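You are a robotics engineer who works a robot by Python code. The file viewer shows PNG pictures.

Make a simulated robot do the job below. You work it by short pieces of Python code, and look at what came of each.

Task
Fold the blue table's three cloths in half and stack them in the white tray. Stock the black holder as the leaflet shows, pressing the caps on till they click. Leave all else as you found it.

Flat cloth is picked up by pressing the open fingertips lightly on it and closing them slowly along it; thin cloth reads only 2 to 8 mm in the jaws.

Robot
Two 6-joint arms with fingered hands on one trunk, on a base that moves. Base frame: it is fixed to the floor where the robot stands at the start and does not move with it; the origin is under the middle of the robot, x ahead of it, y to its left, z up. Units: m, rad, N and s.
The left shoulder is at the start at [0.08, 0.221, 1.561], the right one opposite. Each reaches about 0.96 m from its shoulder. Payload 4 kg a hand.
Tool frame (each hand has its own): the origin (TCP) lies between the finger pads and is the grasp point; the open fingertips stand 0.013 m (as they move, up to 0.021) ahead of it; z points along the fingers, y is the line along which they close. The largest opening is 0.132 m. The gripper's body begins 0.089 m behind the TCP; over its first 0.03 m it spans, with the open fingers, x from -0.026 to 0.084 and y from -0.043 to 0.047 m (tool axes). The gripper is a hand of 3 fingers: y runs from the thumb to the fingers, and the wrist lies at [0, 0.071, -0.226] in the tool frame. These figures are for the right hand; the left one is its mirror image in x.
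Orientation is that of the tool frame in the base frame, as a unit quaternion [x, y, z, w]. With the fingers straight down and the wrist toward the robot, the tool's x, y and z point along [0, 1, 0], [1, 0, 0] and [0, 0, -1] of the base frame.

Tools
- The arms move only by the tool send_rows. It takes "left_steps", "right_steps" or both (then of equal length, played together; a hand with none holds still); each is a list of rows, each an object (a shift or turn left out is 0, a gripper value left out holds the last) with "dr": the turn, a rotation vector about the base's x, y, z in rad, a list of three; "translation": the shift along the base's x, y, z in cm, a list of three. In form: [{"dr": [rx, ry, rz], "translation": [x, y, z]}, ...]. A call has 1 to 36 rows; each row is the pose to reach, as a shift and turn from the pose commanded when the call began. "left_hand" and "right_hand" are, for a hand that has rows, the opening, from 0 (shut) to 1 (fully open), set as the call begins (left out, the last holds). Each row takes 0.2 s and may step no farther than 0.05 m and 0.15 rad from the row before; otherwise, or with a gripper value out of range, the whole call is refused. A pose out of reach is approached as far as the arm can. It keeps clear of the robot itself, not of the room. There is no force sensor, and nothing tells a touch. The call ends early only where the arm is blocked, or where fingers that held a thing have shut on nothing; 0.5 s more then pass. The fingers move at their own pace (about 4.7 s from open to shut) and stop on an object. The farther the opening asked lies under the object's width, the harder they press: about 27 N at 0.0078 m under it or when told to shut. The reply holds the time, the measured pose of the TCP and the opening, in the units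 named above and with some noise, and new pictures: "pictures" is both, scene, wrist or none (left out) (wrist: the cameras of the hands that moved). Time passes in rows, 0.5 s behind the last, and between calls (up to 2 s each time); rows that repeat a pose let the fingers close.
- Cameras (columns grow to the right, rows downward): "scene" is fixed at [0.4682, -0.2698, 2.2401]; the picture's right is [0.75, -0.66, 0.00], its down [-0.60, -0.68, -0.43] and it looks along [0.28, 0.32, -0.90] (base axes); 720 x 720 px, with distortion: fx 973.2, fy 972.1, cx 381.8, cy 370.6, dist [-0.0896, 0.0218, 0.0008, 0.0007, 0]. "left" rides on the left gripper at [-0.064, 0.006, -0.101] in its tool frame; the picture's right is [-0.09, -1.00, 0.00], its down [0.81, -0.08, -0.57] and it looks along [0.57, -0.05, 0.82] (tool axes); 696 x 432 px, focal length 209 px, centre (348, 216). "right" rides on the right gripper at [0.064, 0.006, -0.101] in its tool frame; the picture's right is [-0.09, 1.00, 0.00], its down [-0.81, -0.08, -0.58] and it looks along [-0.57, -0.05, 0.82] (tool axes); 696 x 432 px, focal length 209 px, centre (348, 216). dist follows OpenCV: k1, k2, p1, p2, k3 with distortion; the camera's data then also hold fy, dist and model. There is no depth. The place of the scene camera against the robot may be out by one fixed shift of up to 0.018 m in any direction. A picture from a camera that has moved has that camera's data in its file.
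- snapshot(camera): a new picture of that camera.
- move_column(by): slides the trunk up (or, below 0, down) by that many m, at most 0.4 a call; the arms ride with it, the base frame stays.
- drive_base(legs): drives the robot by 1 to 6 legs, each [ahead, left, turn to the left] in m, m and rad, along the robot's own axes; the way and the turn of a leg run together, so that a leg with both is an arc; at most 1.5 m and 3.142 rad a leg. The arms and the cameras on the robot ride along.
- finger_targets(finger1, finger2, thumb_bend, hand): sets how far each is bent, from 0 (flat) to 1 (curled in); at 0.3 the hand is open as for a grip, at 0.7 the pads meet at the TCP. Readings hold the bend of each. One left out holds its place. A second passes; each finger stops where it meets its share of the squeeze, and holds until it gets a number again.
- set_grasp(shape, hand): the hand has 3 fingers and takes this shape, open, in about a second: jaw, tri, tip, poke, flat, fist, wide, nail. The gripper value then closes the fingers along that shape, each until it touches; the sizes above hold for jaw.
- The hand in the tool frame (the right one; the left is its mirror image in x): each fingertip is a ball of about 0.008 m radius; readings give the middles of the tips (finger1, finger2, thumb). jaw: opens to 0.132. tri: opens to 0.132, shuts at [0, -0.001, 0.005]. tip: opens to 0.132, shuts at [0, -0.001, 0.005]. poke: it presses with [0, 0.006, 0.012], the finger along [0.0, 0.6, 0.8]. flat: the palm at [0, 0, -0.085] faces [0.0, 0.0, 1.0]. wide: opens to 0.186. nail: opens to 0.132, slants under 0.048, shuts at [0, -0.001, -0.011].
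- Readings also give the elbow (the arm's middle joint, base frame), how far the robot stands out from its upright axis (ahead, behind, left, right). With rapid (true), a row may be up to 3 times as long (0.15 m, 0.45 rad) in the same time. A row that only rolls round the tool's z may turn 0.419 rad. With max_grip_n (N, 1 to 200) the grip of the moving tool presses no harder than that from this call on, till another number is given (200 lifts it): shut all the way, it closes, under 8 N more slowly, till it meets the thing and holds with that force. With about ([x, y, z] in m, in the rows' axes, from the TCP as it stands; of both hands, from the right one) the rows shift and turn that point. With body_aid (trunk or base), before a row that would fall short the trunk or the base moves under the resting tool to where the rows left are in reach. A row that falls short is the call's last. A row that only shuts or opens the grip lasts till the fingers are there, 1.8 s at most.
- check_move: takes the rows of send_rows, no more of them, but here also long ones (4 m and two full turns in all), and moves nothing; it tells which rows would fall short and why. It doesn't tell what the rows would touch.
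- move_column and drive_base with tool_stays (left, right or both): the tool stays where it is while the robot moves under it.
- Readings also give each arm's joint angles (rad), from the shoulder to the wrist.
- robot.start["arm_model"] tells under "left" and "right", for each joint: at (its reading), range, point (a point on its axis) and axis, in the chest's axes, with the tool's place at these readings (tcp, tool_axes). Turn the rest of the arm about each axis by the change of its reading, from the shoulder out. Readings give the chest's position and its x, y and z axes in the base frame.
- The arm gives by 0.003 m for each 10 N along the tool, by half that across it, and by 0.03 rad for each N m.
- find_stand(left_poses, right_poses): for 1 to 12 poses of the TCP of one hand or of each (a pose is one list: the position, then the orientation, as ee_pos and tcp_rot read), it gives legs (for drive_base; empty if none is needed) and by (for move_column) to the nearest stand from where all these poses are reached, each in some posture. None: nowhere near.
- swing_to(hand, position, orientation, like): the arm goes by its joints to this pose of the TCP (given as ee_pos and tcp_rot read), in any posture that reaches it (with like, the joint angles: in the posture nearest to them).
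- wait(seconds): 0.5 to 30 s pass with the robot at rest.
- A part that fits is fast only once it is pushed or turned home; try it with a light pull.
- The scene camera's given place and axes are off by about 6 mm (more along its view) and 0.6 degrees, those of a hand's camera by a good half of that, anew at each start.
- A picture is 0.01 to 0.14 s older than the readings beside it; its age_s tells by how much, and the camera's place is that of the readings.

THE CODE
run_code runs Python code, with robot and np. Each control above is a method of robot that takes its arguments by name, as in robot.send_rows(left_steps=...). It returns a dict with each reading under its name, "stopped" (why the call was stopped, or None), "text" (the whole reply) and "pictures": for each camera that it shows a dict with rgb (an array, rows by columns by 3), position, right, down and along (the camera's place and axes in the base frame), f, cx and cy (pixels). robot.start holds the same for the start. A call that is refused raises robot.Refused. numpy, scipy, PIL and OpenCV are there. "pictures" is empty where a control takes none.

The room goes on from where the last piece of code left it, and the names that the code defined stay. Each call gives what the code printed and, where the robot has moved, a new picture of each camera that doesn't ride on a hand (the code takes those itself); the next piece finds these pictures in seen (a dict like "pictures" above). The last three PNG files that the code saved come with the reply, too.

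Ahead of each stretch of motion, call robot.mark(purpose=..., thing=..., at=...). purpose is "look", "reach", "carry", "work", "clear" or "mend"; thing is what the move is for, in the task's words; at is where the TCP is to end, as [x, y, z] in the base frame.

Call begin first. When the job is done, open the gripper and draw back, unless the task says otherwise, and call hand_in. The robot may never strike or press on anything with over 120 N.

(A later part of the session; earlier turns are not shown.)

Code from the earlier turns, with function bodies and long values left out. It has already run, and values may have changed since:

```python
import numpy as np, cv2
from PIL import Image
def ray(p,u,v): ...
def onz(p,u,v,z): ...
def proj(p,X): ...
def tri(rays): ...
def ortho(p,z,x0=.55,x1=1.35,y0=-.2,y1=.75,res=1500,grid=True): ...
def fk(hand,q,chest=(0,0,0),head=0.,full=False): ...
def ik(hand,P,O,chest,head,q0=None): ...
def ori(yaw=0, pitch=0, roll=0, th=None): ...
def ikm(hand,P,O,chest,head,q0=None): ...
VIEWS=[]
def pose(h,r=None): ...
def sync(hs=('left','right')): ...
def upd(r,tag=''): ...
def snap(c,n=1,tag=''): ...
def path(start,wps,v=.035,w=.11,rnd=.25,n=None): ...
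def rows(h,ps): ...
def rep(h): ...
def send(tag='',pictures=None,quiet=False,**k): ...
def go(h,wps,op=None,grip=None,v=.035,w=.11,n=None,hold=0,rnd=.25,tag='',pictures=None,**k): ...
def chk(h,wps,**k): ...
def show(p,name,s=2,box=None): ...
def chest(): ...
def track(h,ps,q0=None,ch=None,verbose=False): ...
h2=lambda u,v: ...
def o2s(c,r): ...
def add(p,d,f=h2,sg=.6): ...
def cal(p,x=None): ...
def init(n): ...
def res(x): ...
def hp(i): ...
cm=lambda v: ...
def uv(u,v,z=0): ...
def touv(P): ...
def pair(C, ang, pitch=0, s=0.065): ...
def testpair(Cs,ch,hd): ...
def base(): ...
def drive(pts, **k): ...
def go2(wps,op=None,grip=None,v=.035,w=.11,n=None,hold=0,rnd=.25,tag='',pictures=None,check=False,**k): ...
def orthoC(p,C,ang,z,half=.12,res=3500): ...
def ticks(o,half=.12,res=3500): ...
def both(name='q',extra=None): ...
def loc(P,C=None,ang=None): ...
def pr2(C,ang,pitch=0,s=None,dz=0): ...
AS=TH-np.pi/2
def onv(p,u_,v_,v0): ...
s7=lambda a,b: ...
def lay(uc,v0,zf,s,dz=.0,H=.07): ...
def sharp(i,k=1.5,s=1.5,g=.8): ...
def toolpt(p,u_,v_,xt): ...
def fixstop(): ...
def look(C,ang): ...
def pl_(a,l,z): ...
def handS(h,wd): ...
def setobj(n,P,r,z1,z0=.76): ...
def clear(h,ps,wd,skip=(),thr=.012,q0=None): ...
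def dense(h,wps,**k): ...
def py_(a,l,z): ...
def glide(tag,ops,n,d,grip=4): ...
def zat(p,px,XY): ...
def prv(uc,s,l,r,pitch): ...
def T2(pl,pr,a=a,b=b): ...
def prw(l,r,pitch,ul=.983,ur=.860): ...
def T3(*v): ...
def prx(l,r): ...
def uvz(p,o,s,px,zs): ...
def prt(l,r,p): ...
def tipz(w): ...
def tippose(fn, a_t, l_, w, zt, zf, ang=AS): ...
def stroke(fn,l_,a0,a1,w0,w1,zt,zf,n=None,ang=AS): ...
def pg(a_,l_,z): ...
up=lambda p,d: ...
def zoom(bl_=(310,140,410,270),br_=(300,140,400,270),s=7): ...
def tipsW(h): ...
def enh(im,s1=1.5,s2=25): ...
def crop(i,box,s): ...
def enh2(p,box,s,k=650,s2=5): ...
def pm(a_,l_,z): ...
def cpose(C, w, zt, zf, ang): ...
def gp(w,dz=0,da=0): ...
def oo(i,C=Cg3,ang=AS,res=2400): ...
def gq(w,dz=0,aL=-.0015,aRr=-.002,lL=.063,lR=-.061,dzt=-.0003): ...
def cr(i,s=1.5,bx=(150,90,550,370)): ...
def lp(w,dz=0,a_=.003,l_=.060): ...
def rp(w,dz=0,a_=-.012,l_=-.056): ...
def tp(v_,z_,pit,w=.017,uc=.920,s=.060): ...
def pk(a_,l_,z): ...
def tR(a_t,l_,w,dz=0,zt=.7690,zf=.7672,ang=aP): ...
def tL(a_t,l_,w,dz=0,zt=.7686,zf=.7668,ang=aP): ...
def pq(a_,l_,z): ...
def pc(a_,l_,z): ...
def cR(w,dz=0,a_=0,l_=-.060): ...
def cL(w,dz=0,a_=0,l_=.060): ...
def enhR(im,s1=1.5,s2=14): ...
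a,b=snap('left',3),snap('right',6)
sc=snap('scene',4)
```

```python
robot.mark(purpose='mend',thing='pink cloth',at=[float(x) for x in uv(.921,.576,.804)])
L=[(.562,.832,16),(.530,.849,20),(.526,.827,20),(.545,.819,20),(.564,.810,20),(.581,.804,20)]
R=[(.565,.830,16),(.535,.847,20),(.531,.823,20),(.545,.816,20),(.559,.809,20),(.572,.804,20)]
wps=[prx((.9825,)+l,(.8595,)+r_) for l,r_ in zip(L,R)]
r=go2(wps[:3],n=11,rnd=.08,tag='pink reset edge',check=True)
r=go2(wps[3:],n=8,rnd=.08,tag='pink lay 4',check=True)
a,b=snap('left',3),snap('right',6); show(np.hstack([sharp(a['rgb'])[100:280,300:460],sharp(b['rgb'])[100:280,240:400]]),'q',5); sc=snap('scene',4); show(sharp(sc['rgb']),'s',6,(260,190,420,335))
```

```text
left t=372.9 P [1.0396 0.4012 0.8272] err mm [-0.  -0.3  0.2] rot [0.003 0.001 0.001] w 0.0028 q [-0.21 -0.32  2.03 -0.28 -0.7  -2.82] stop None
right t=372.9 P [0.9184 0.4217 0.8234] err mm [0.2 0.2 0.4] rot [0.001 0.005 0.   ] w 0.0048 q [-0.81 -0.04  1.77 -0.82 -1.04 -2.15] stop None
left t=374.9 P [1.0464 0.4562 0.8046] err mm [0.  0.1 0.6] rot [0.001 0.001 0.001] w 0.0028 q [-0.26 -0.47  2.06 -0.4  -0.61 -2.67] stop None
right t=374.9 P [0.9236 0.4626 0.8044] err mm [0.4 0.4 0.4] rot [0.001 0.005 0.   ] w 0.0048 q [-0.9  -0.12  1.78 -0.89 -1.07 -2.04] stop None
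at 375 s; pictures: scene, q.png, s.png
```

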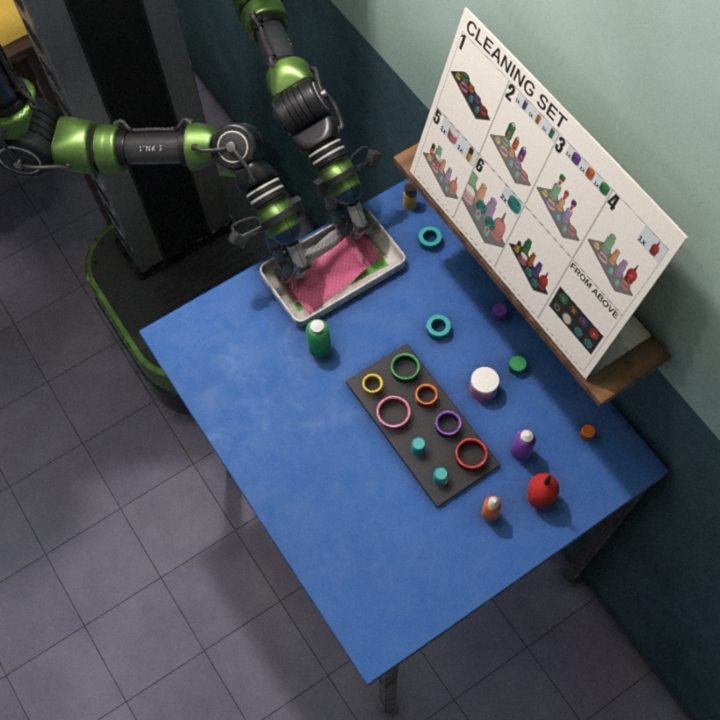

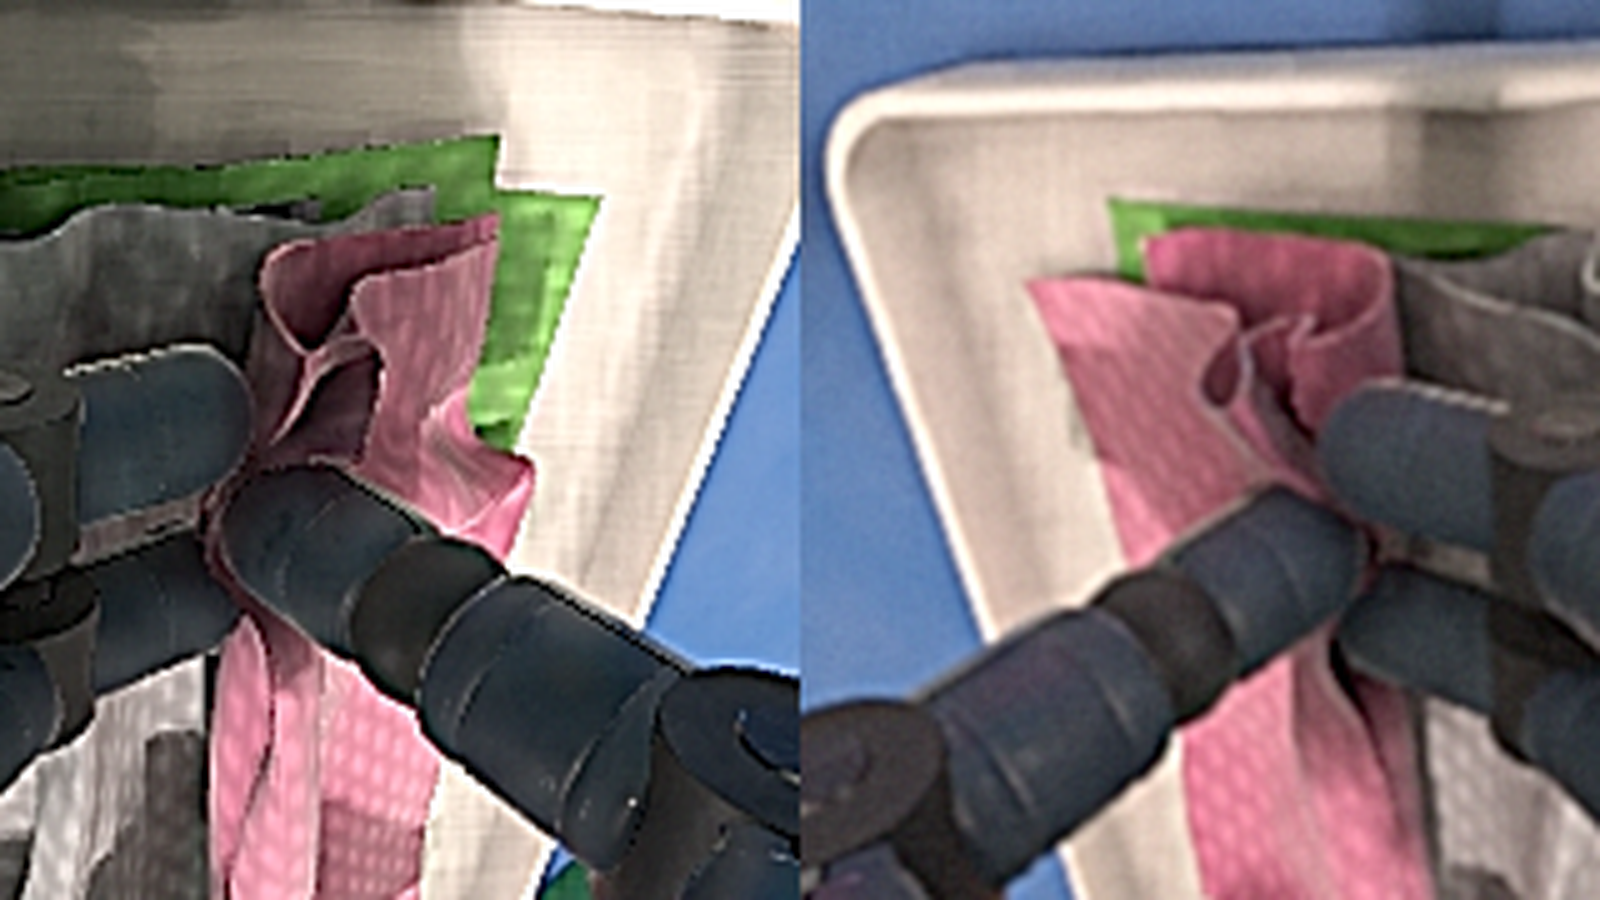

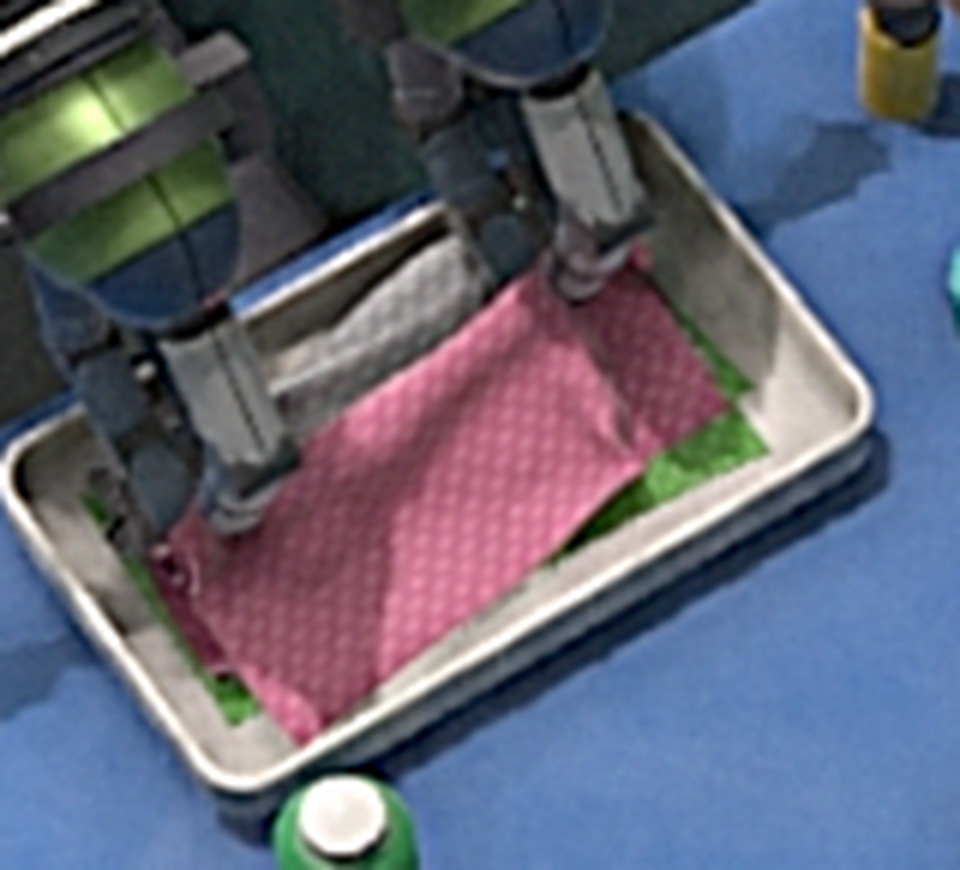

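```python
robot.mark(purpose='clear',thing='pink cloth',at=[float(x) for x in uv(.921,.580,.803)])
r=go2([prx((.9825,.584,.803,12),(.8595,.575,.803,12))],op=.13,grip=200,n=4,hold=1,rnd=0,tag='release pink')
fixstop()
a,b=snap('left',3),snap('right',6); show(np.hstack([sharp(a['rgb'])[100:280,300:460],sharp(b['rgb'])[100:280,240:400]]),'q',5); sc=snap('scene',4); show(sharp(sc['rgb']),'s',6,(260,190,420,335))
for h in('left','right'): print([ (touv(x).round(4).tolist(),round(x[2],4)) for x in tipsW(h)])
```

```text
left t=376.4 P [1.0466 0.4591 0.8033] err mm [-0.1  0.1  0.3] rot [-0.001  0.001  0.002] w 0.0172 q [-0.24 -0.4   2.07 -0.26 -0.79 -2.81] stop None
right t=376.4 P [0.9238 0.4657 0.8029] err mm [ 0.2  0.5 -0.1] rot [0.003 0.001 0.   ] w 0.016 q [-0.84 -0.07  1.79 -0.71 -1.13 -2.18] stop None
[([0.9941, 0.6], np.float64(0.7952)), ([0.97, 0.599], np.float64(0.7951)), ([0.9823, 0.5651], np.float64(0.8031))]
[([0.8478, 0.5906], np.float64(0.7951)), ([0.872, 0.5905], np.float64(0.7949)), ([0.8593, 0.5573], np.float64(0.8029))]
at 376 s; pictures: scene, q.png, s.png
```

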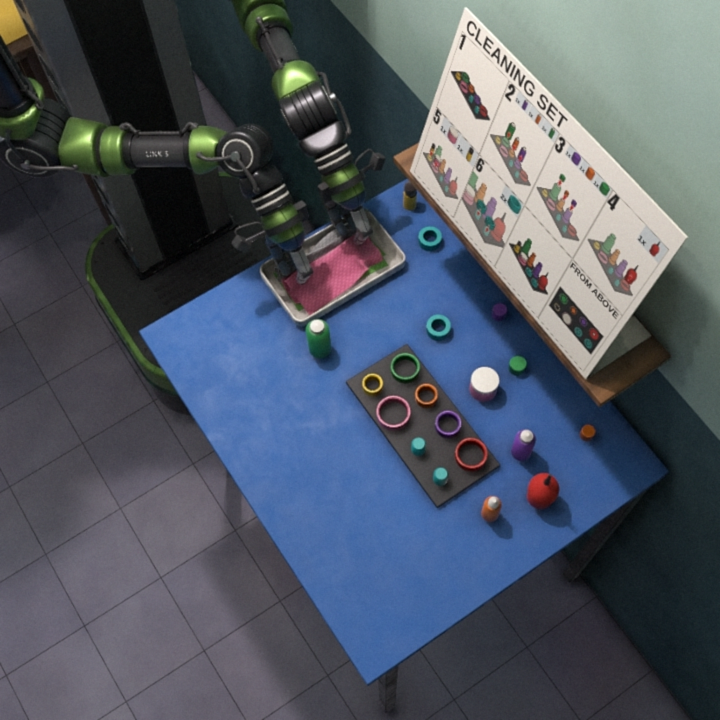

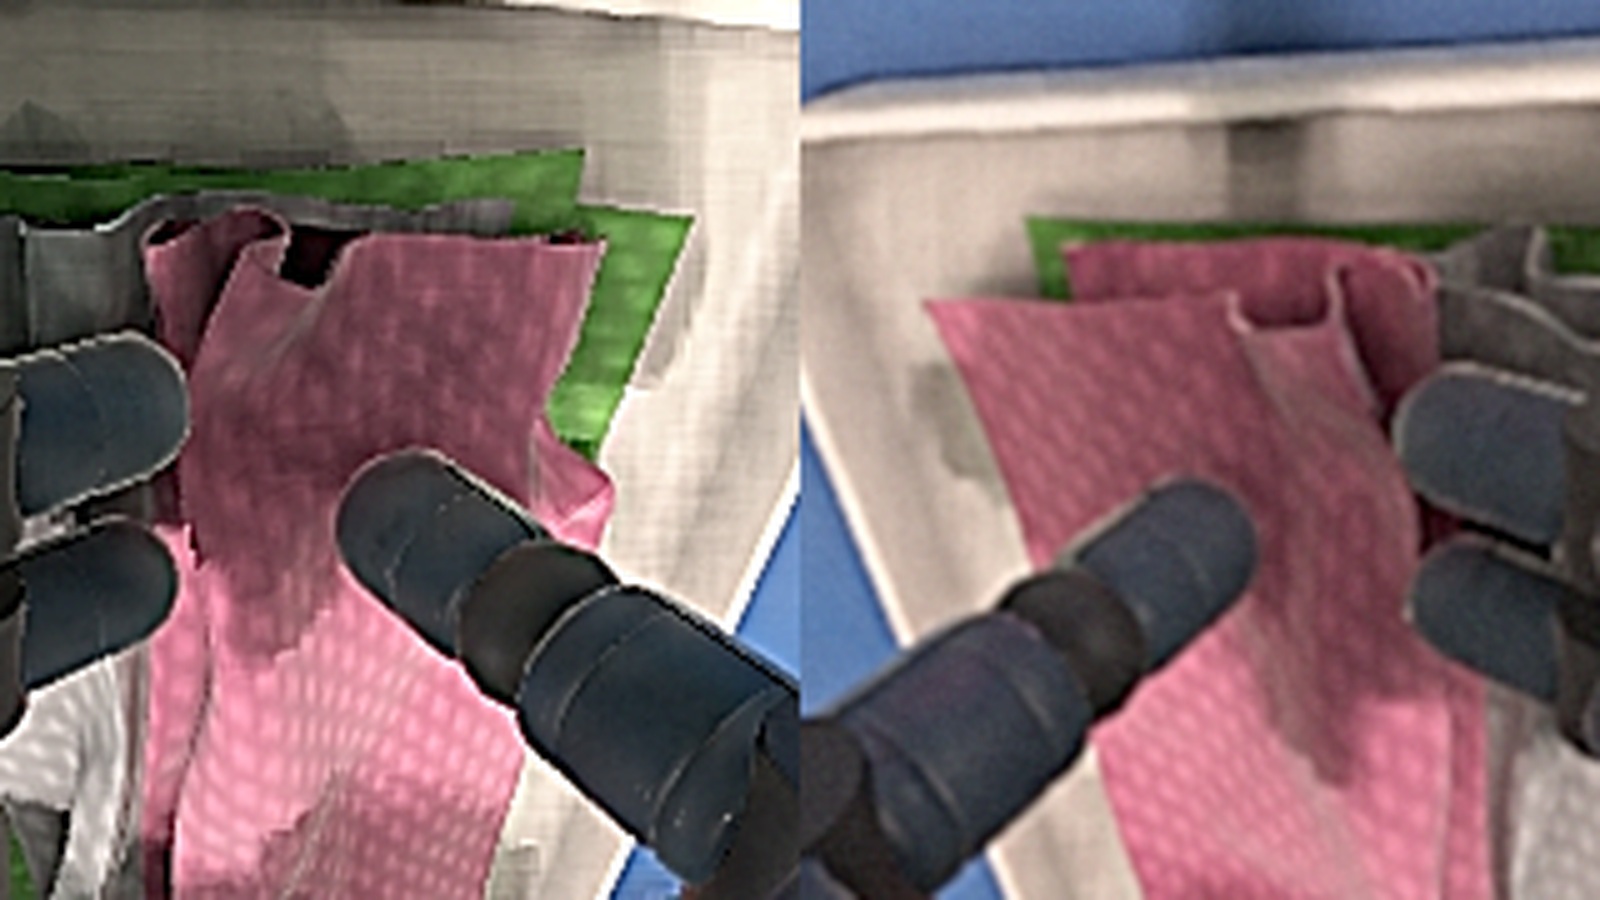

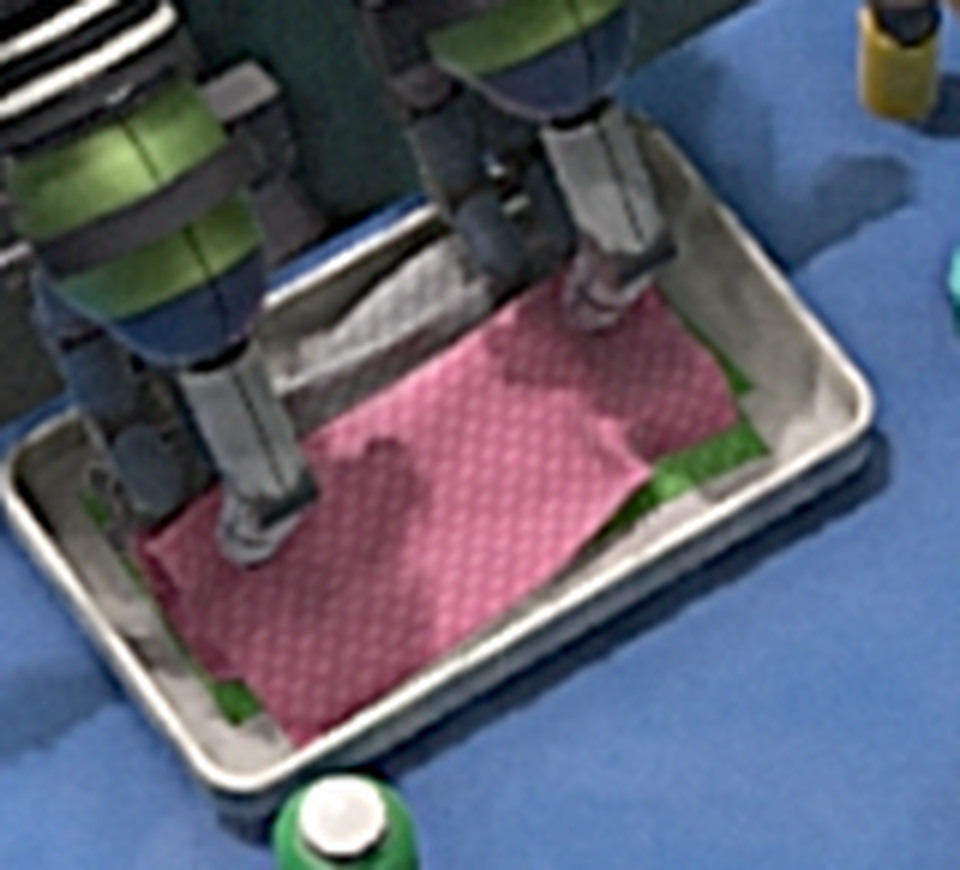

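```python
def tp2(l,r_):
    return {'left':tp(l[0],l[1],l[2],w=.017,s=.0615)['left'],'right':tp(r_[0],r_[1],r_[2],w=.016,s=.0625)['right']}
robot.mark(purpose='work',thing='pink cloth',at=[float(x) for x in uv(.92,.60,.797)])
r=go2([tp2((.567,.800,-4),(.553,.799,-6)),tp2((.572,.795,-12),(.552,.788,-15))],n=5,rnd=.15,tag='thumb down',check=True)
r=go2([tp2((.586,.793,-12),(.572,.7885,-15))],n=6,rnd=0,tag='stroke',check=True)
a,b=snap('left',3),snap('right',6); show(np.hstack([sharp(a['rgb'])[100:280,300:480],sharp(b['rgb'])[100:280,220:400]]),'q',4.5); sc=snap('scene',4); show(sharp(sc['rgb']),'s',6,(260,190,420,335))
for h in('left','right'): print([ (touv(x).round(4).tolist(),round(x[2],4)) for x in tipsW(h)])
```

```text
Traceback (most recent call last):
  File "code202", line 4, in <module>
    r=go2([tp2((.567,.800,-4),(.553,.799,-6)),tp2((.572,.795,-12),(.552,.788,-15))],n=5,rnd=.15,tag='thumb down',check=True)
  File "code24", line 21, in go2
    return send(tag,pictures,left=ps['left'],right=ps['right'],left_hand=op,right_hand=op,max_grip_n=grip,**k)
  File "code7", line 59, in send
    r=upd(robot.send_rows(**a),tag)
          ~~~~~~~~~~~~~~~^^^^^
Refused: row 3 steps farther than a row can; nothing moved
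at 376 s; pictures: scene
```

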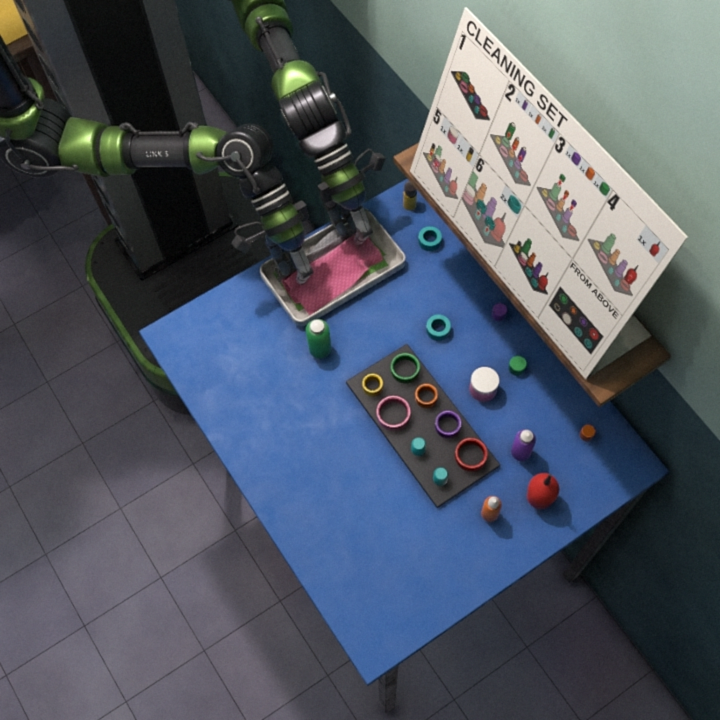

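```python
r=go2([tp2((.567,.800,-4),(.553,.799,-6)),tp2((.572,.795,-12),(.552,.788,-15))],n=7,rnd=.15,tag='thumb down',check=True)
r=go2([tp2((.586,.793,-12),(.572,.7885,-15))],n=6,rnd=0,tag='stroke',check=True)
a,b=snap('left',3),snap('right',6); show(np.hstack([sharp(a['rgb'])[100:280,300:480],sharp(b['rgb'])[100:280,220:400]]),'q',4.5); sc=snap('scene',4); show(sharp(sc['rgb']),'s',6,(260,190,420,335))
for h in('left','right'): print([ (touv(x).round(4).tolist(),round(x[2],4)) for x in tipsW(h)])
```

```text
left t=378.2 P [1.0463 0.4631 0.8017] err mm [ 0.1 -0.   0.2] rot [-0.002  0.005  0.003] w 0.0172 q [-0.17 -0.16  1.96 -0.08 -1.31 -2.96] stop None
right t=378.2 P [0.9206 0.458  0.7955] err mm [-0.   0.3  0.3] rot [-0.     0.004  0.002] w 0.016 q [-0.65  0.15  1.61 -0.26 -1.4  -2.5 ] stop None
left t=379.8 P [1.0481 0.4771 0.7999] err mm [0.2 0.1 0.4] rot [-0.002  0.005  0.003] w 0.0172 q [-0.18 -0.2   1.99 -0.09 -1.31 -2.96] stop None
right t=379.8 P [0.923  0.4775 0.7961] err mm [-0.1 -0.   0.4] rot [-0.     0.004  0.   ] w 0.016 q [-0.68  0.11  1.66 -0.28 -1.42 -2.47] stop None
[([0.9934, 0.62], np.float64(0.7989)), ([0.9693, 0.6191], np.float64(0.7985)), ([0.9816, 0.5848], np.float64(0.792))]
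[([0.8455, 0.6041], np.float64(0.796)), ([0.8697, 0.6041], np.float64(0.7957)), ([0.857, 0.5709], np.float64(0.7879))]
at 380 s; pictures: scene, q.png, s.png
```

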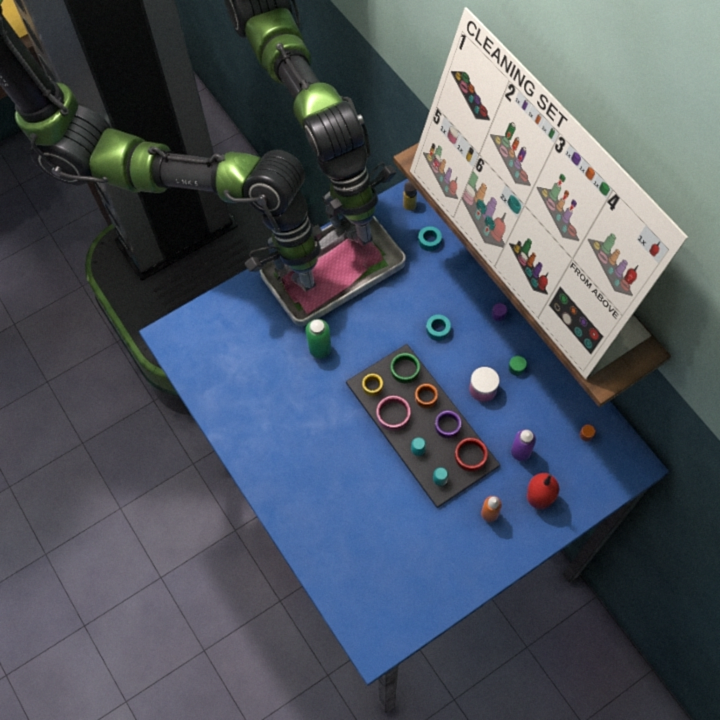

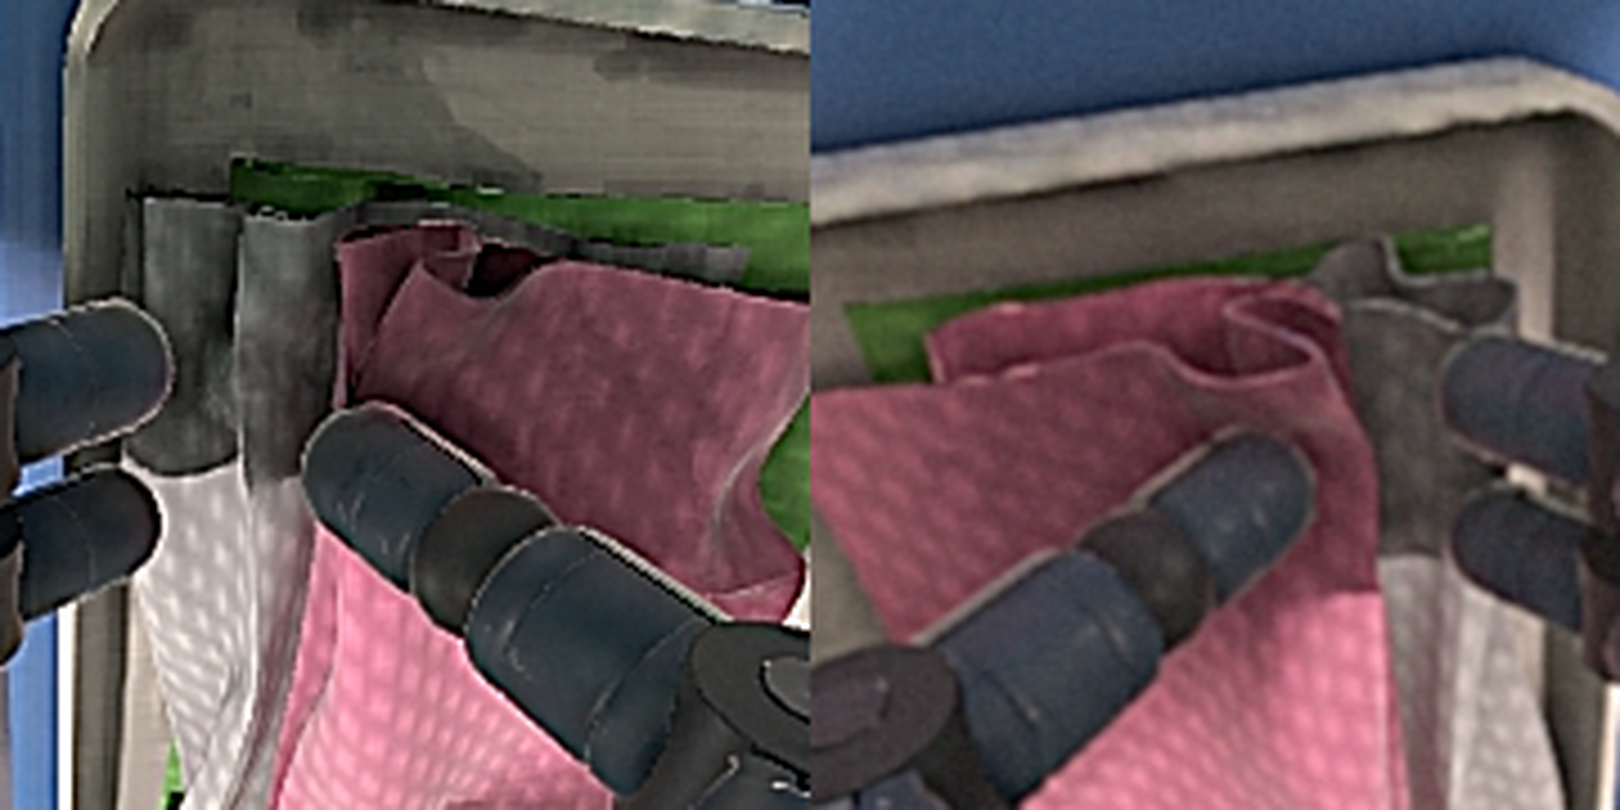

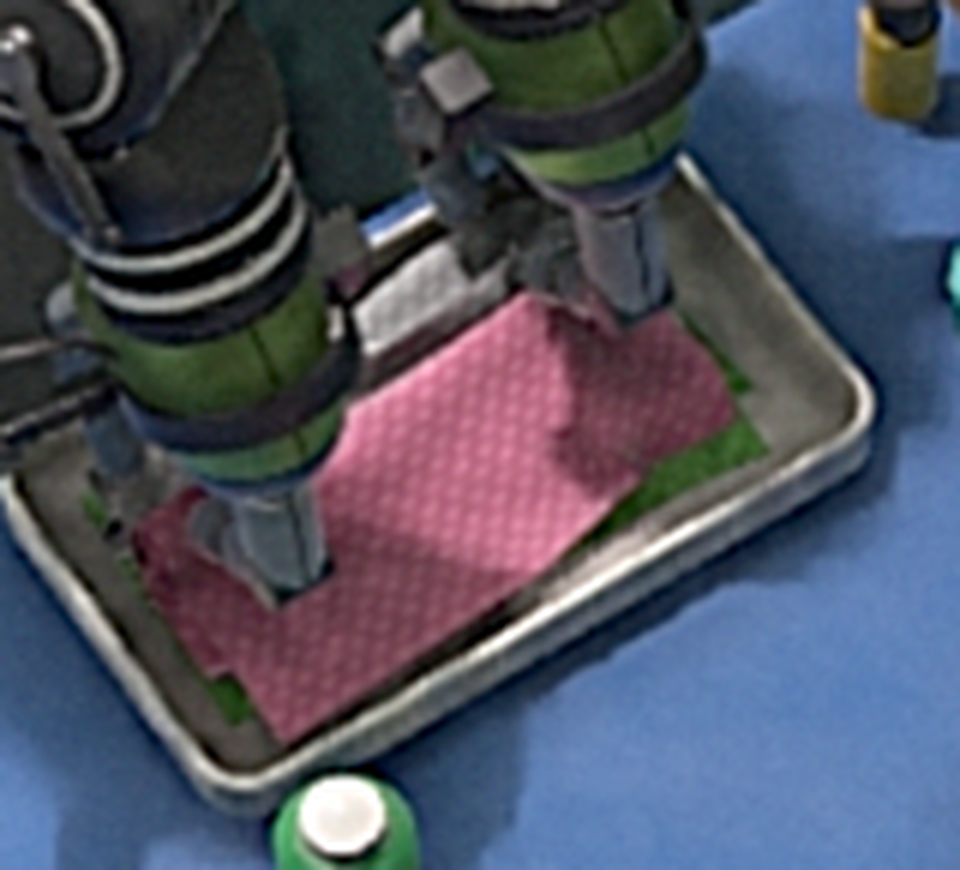

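```python
show(np.hstack([sharp(a['rgb'])[120:280,330:530],sharp(b['rgb'])[120:280,180:380]]),'q',4)
print('R near',T3((b,(220,100),4.5,(928-810,335)),(sc,(260,190),6,(212,678))))
print('L crease',T3((a,(300,100),4.5,(338,243)),(VIEWS[-6],(300,100),5,(143,245))))
print('L gusset',T3((a,(300,100),4.5,(470,228)),(VIEWS[-6],(300,100),5,(275,215))))
print('L gusset2',T3((a,(300,100),4.5,(415,262)),(VIEWS[-6],(300,100),5,(250,243))))
print('R crease',uvz(b,(220,100),4.5,(1340-810,315),[.772,.776,.78]))
print('R far',uvz(sc,(260,190),6,(283,745),[.766,.77,.774]))
print('L far',uvz(sc,(260,190),6,(738,420),[.766,.77,.774]))
```

```text
R near (array([0.8311, 0.5363]), np.float64(0.7789), array([0.0006, 0.0006]))
L crease (array([1.0064, 0.5969]), np.float64(0.78), array([0.0002, 0.0002]))
L gusset (array([1.01  , 0.5811]), np.float64(0.7782), array([0.0001, 0.0001]))
L gusset2 (array([1.0104, 0.5875]), np.float64(0.7929), array([0.0008, 0.0008]))
R crease [[0.842, 0.588], [0.84, 0.588], [0.839, 0.587]]
R far [[0.838, 0.513], [0.837, 0.511], [0.836, 0.509]]
L far [[1.005, 0.527], [1.003, 0.525], [1.002, 0.523]]
at 380 s; pictures: q.png
```

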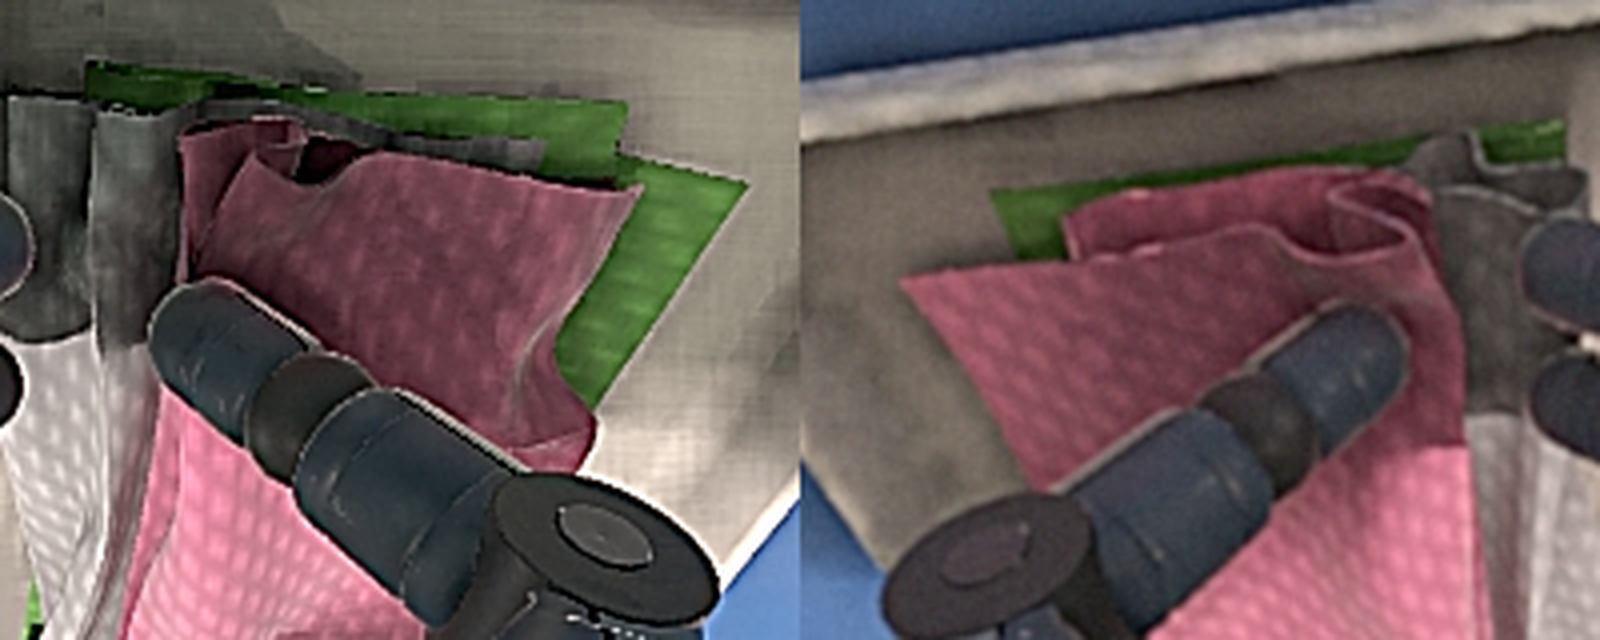

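```python
r=go2([tp2((.585,.789,-12),(.575,.7865,-15)),tp2((.587,.7865,-12),(.594,.787,-15))],n=8,rnd=0.05,tag='stroke2',check=True)
a,b=snap('left',3),snap('right',6); show(np.hstack([sharp(a['rgb'])[120:280,330:530],sharp(b['rgb'])[120:280,180:380]]),'q',4); sc=snap('scene',4); show(sharp(sc['rgb']),'s',6,(260,190,420,335))
```

```text
left t=381.8 P [1.0479 0.4781 0.7934] err mm [-0.2  0.1  0.4] rot [-0.002  0.005  0.003] w 0.0172 q [-0.18 -0.2   1.98 -0.09 -1.29 -2.95] stop None
right t=381.8 P [0.9266 0.4989 0.7949] err mm [ 0.8 -0.5  0.7] rot [-0.     0.004  0.   ] w 0.016 q [-0.71  0.06  1.71 -0.29 -1.44 -2.44] stop None
at 382 s; pictures: scene, q.png, s.png
```

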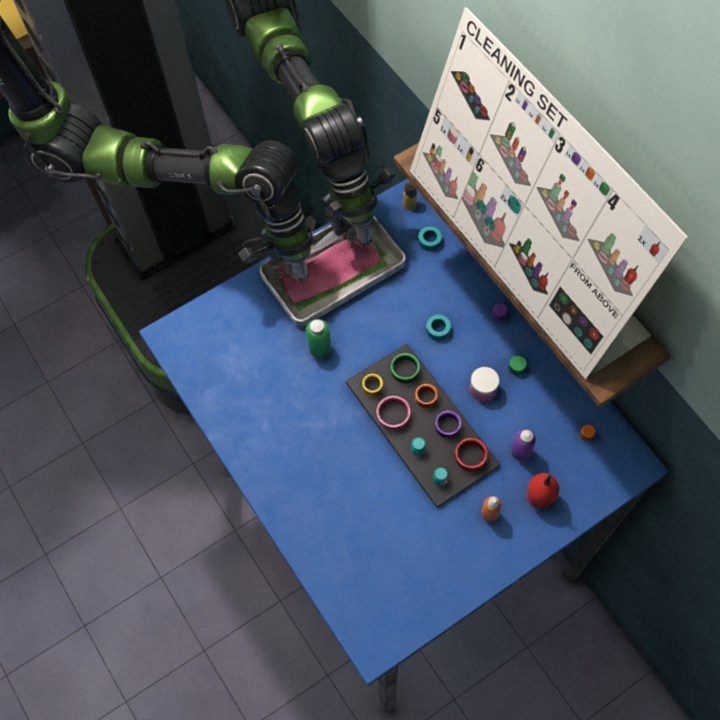

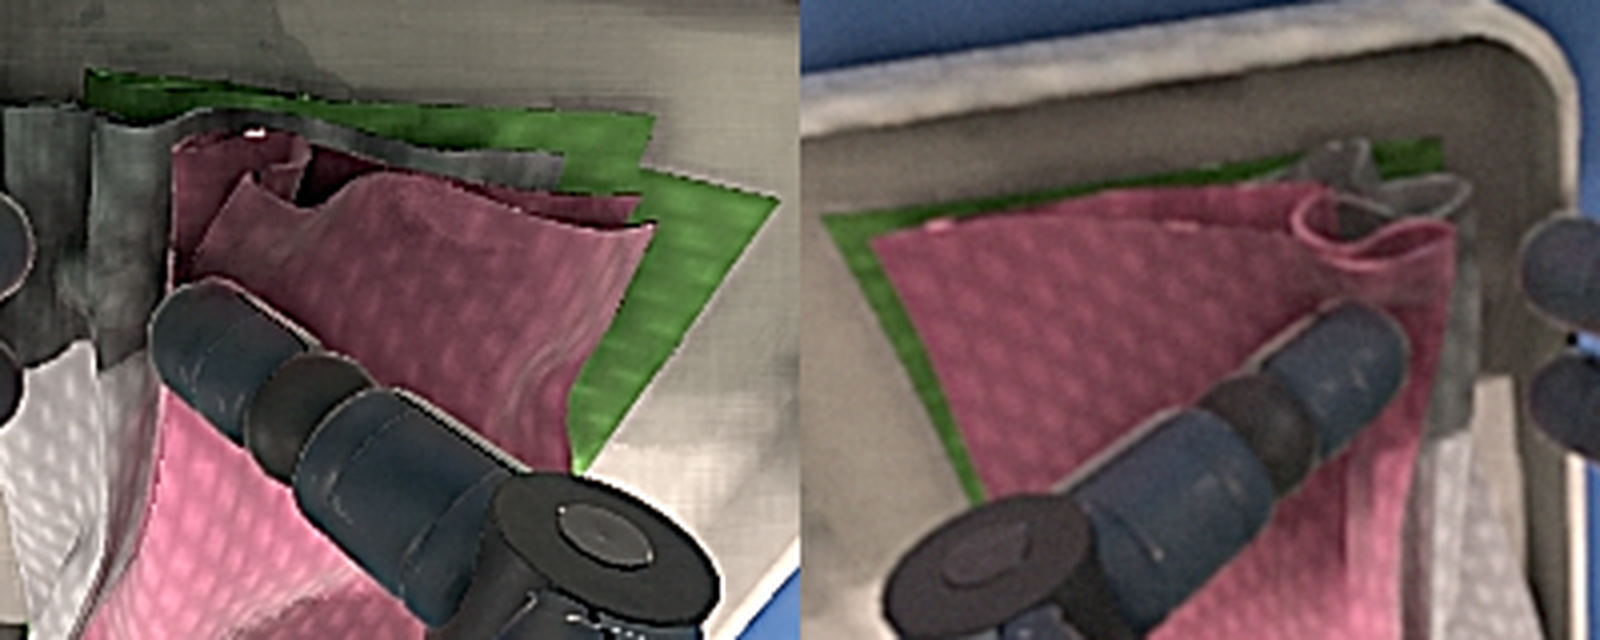

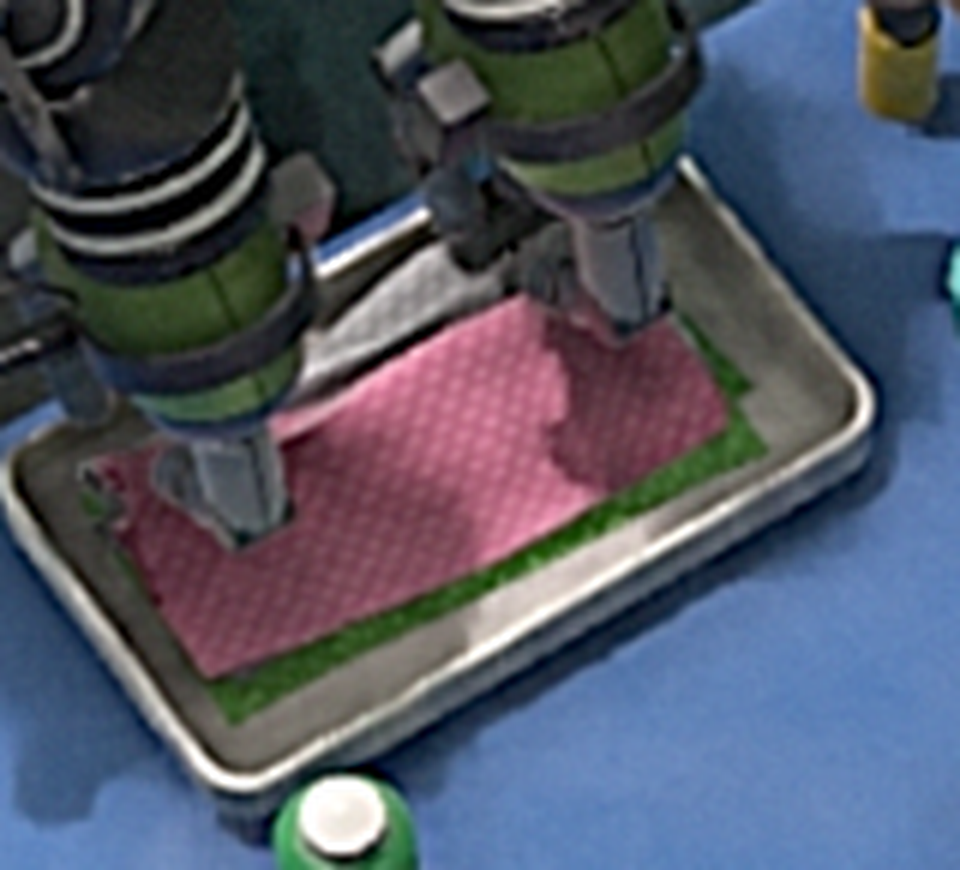

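```python
robot.mark(purpose='clear',thing='pink cloth',at=[float(x) for x in uv(.915,.61,.875)])
r=go2([tp2((.587,.803,-10),(.594,.803,-13)),pr2(uv(.915,.612,.875),AS,5,.0615)],n=7,rnd=0.2,tag='lift off',check=True)
a,b=snap('left',3),snap('right',6); show(np.hstack([sharp(a['rgb'])[130:330,280:480],sharp(b['rgb'])[130:330,216:416]]),'q',4); sc=snap('scene',6); show(sharp(sc['rgb']),'s',6,(260,190,420,335))
```

```text
left t=383.7 P [1.0439 0.4874 0.8755] err mm [-0.3 -0.2  0.5] rot [0.001 0.003 0.003] w 0.0172 q [-0.26 -0.37  2.3  -0.2  -1.17 -2.87] stop None
right t=383.7 P [0.9228 0.5025 0.8752] err mm [ 0.7 -0.2  0.2] rot [0.005 0.002 0.001] w 0.0168 q [-0.86 -0.06  2.04 -0.57 -1.42 -2.36] stop None
at 384 s; pictures: scene, q.png, s.png
```

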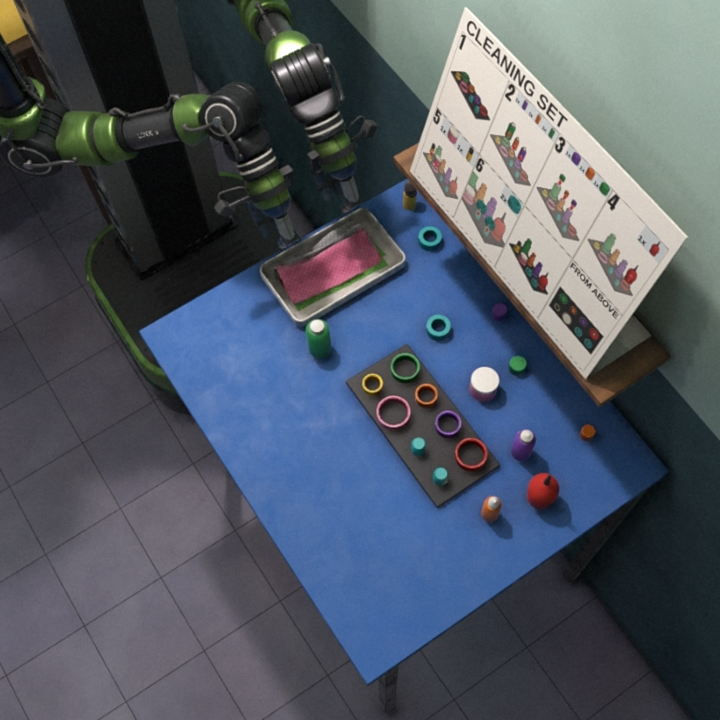

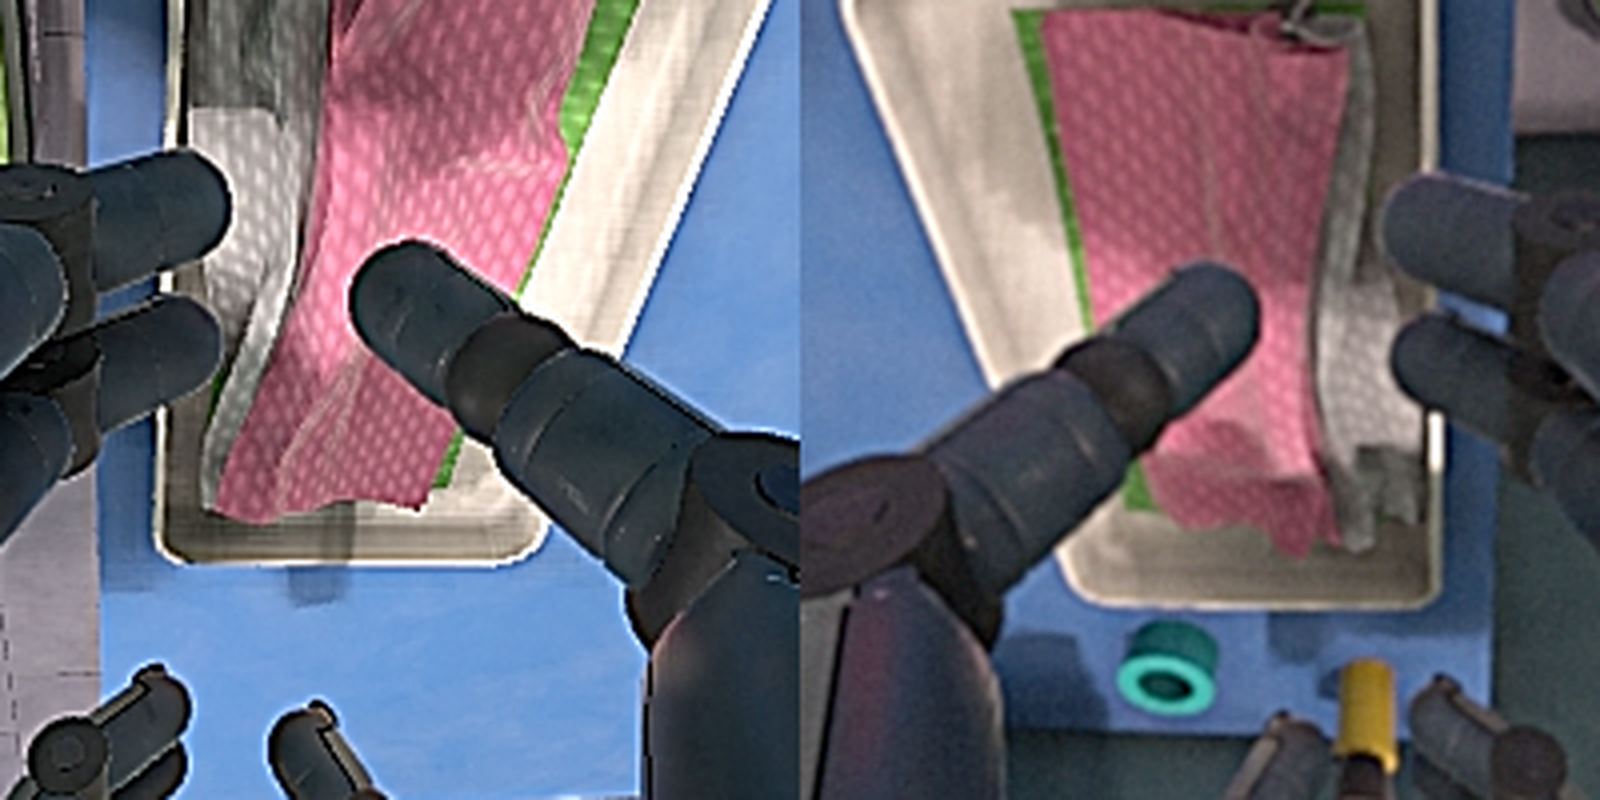

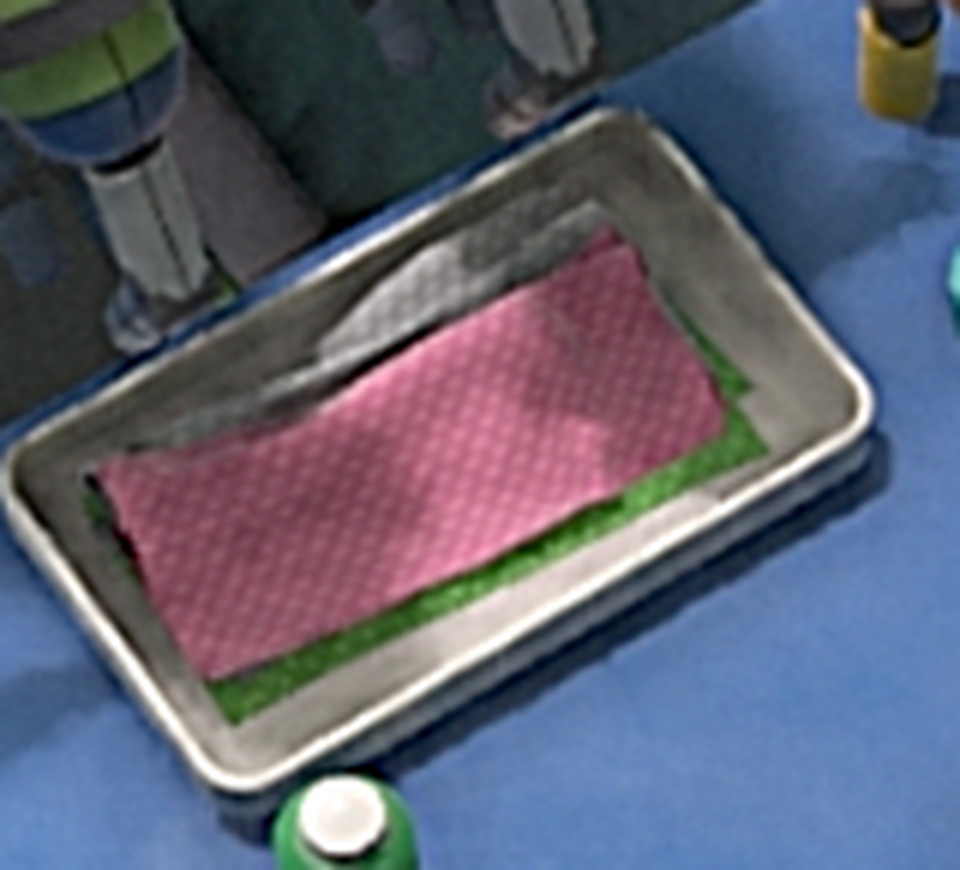

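```python
C=uv(.921,.56,.778)
ims=[orthoC(cal(p),C,AS,.778,half=.11,res=3500) for p in (sc,a,b)]
Image.fromarray(np.hstack([ticks(i)[150:620] for i in ims[:2]])).save('q.png')
im=ims[0].astype(int);m=(im[...,0]>im[...,1]+35)&(im[...,0]>im[...,2]+10)
print('area',m.sum()/3500**2,m.sum()/3500**2/.17**2)
for c in range(100,700,60): 
    k=np.nonzero(m[:,c])[0]
    if len(k): print(c,round((k.max()-k.min())/3500,4))
k=np.nonzero(m.any(0))[0];print((k.max()-k.min())/3500)
```

```text
area 0.012056326530612244 0.41717392839488726
100 0.024
160 0.0686
220 0.072
280 0.0737
340 0.0734
400 0.072
460 0.0669
520 0.068
580 0.0691
640 0.0754
0.1782857142857143
at 384 s; pictures: q.png
```

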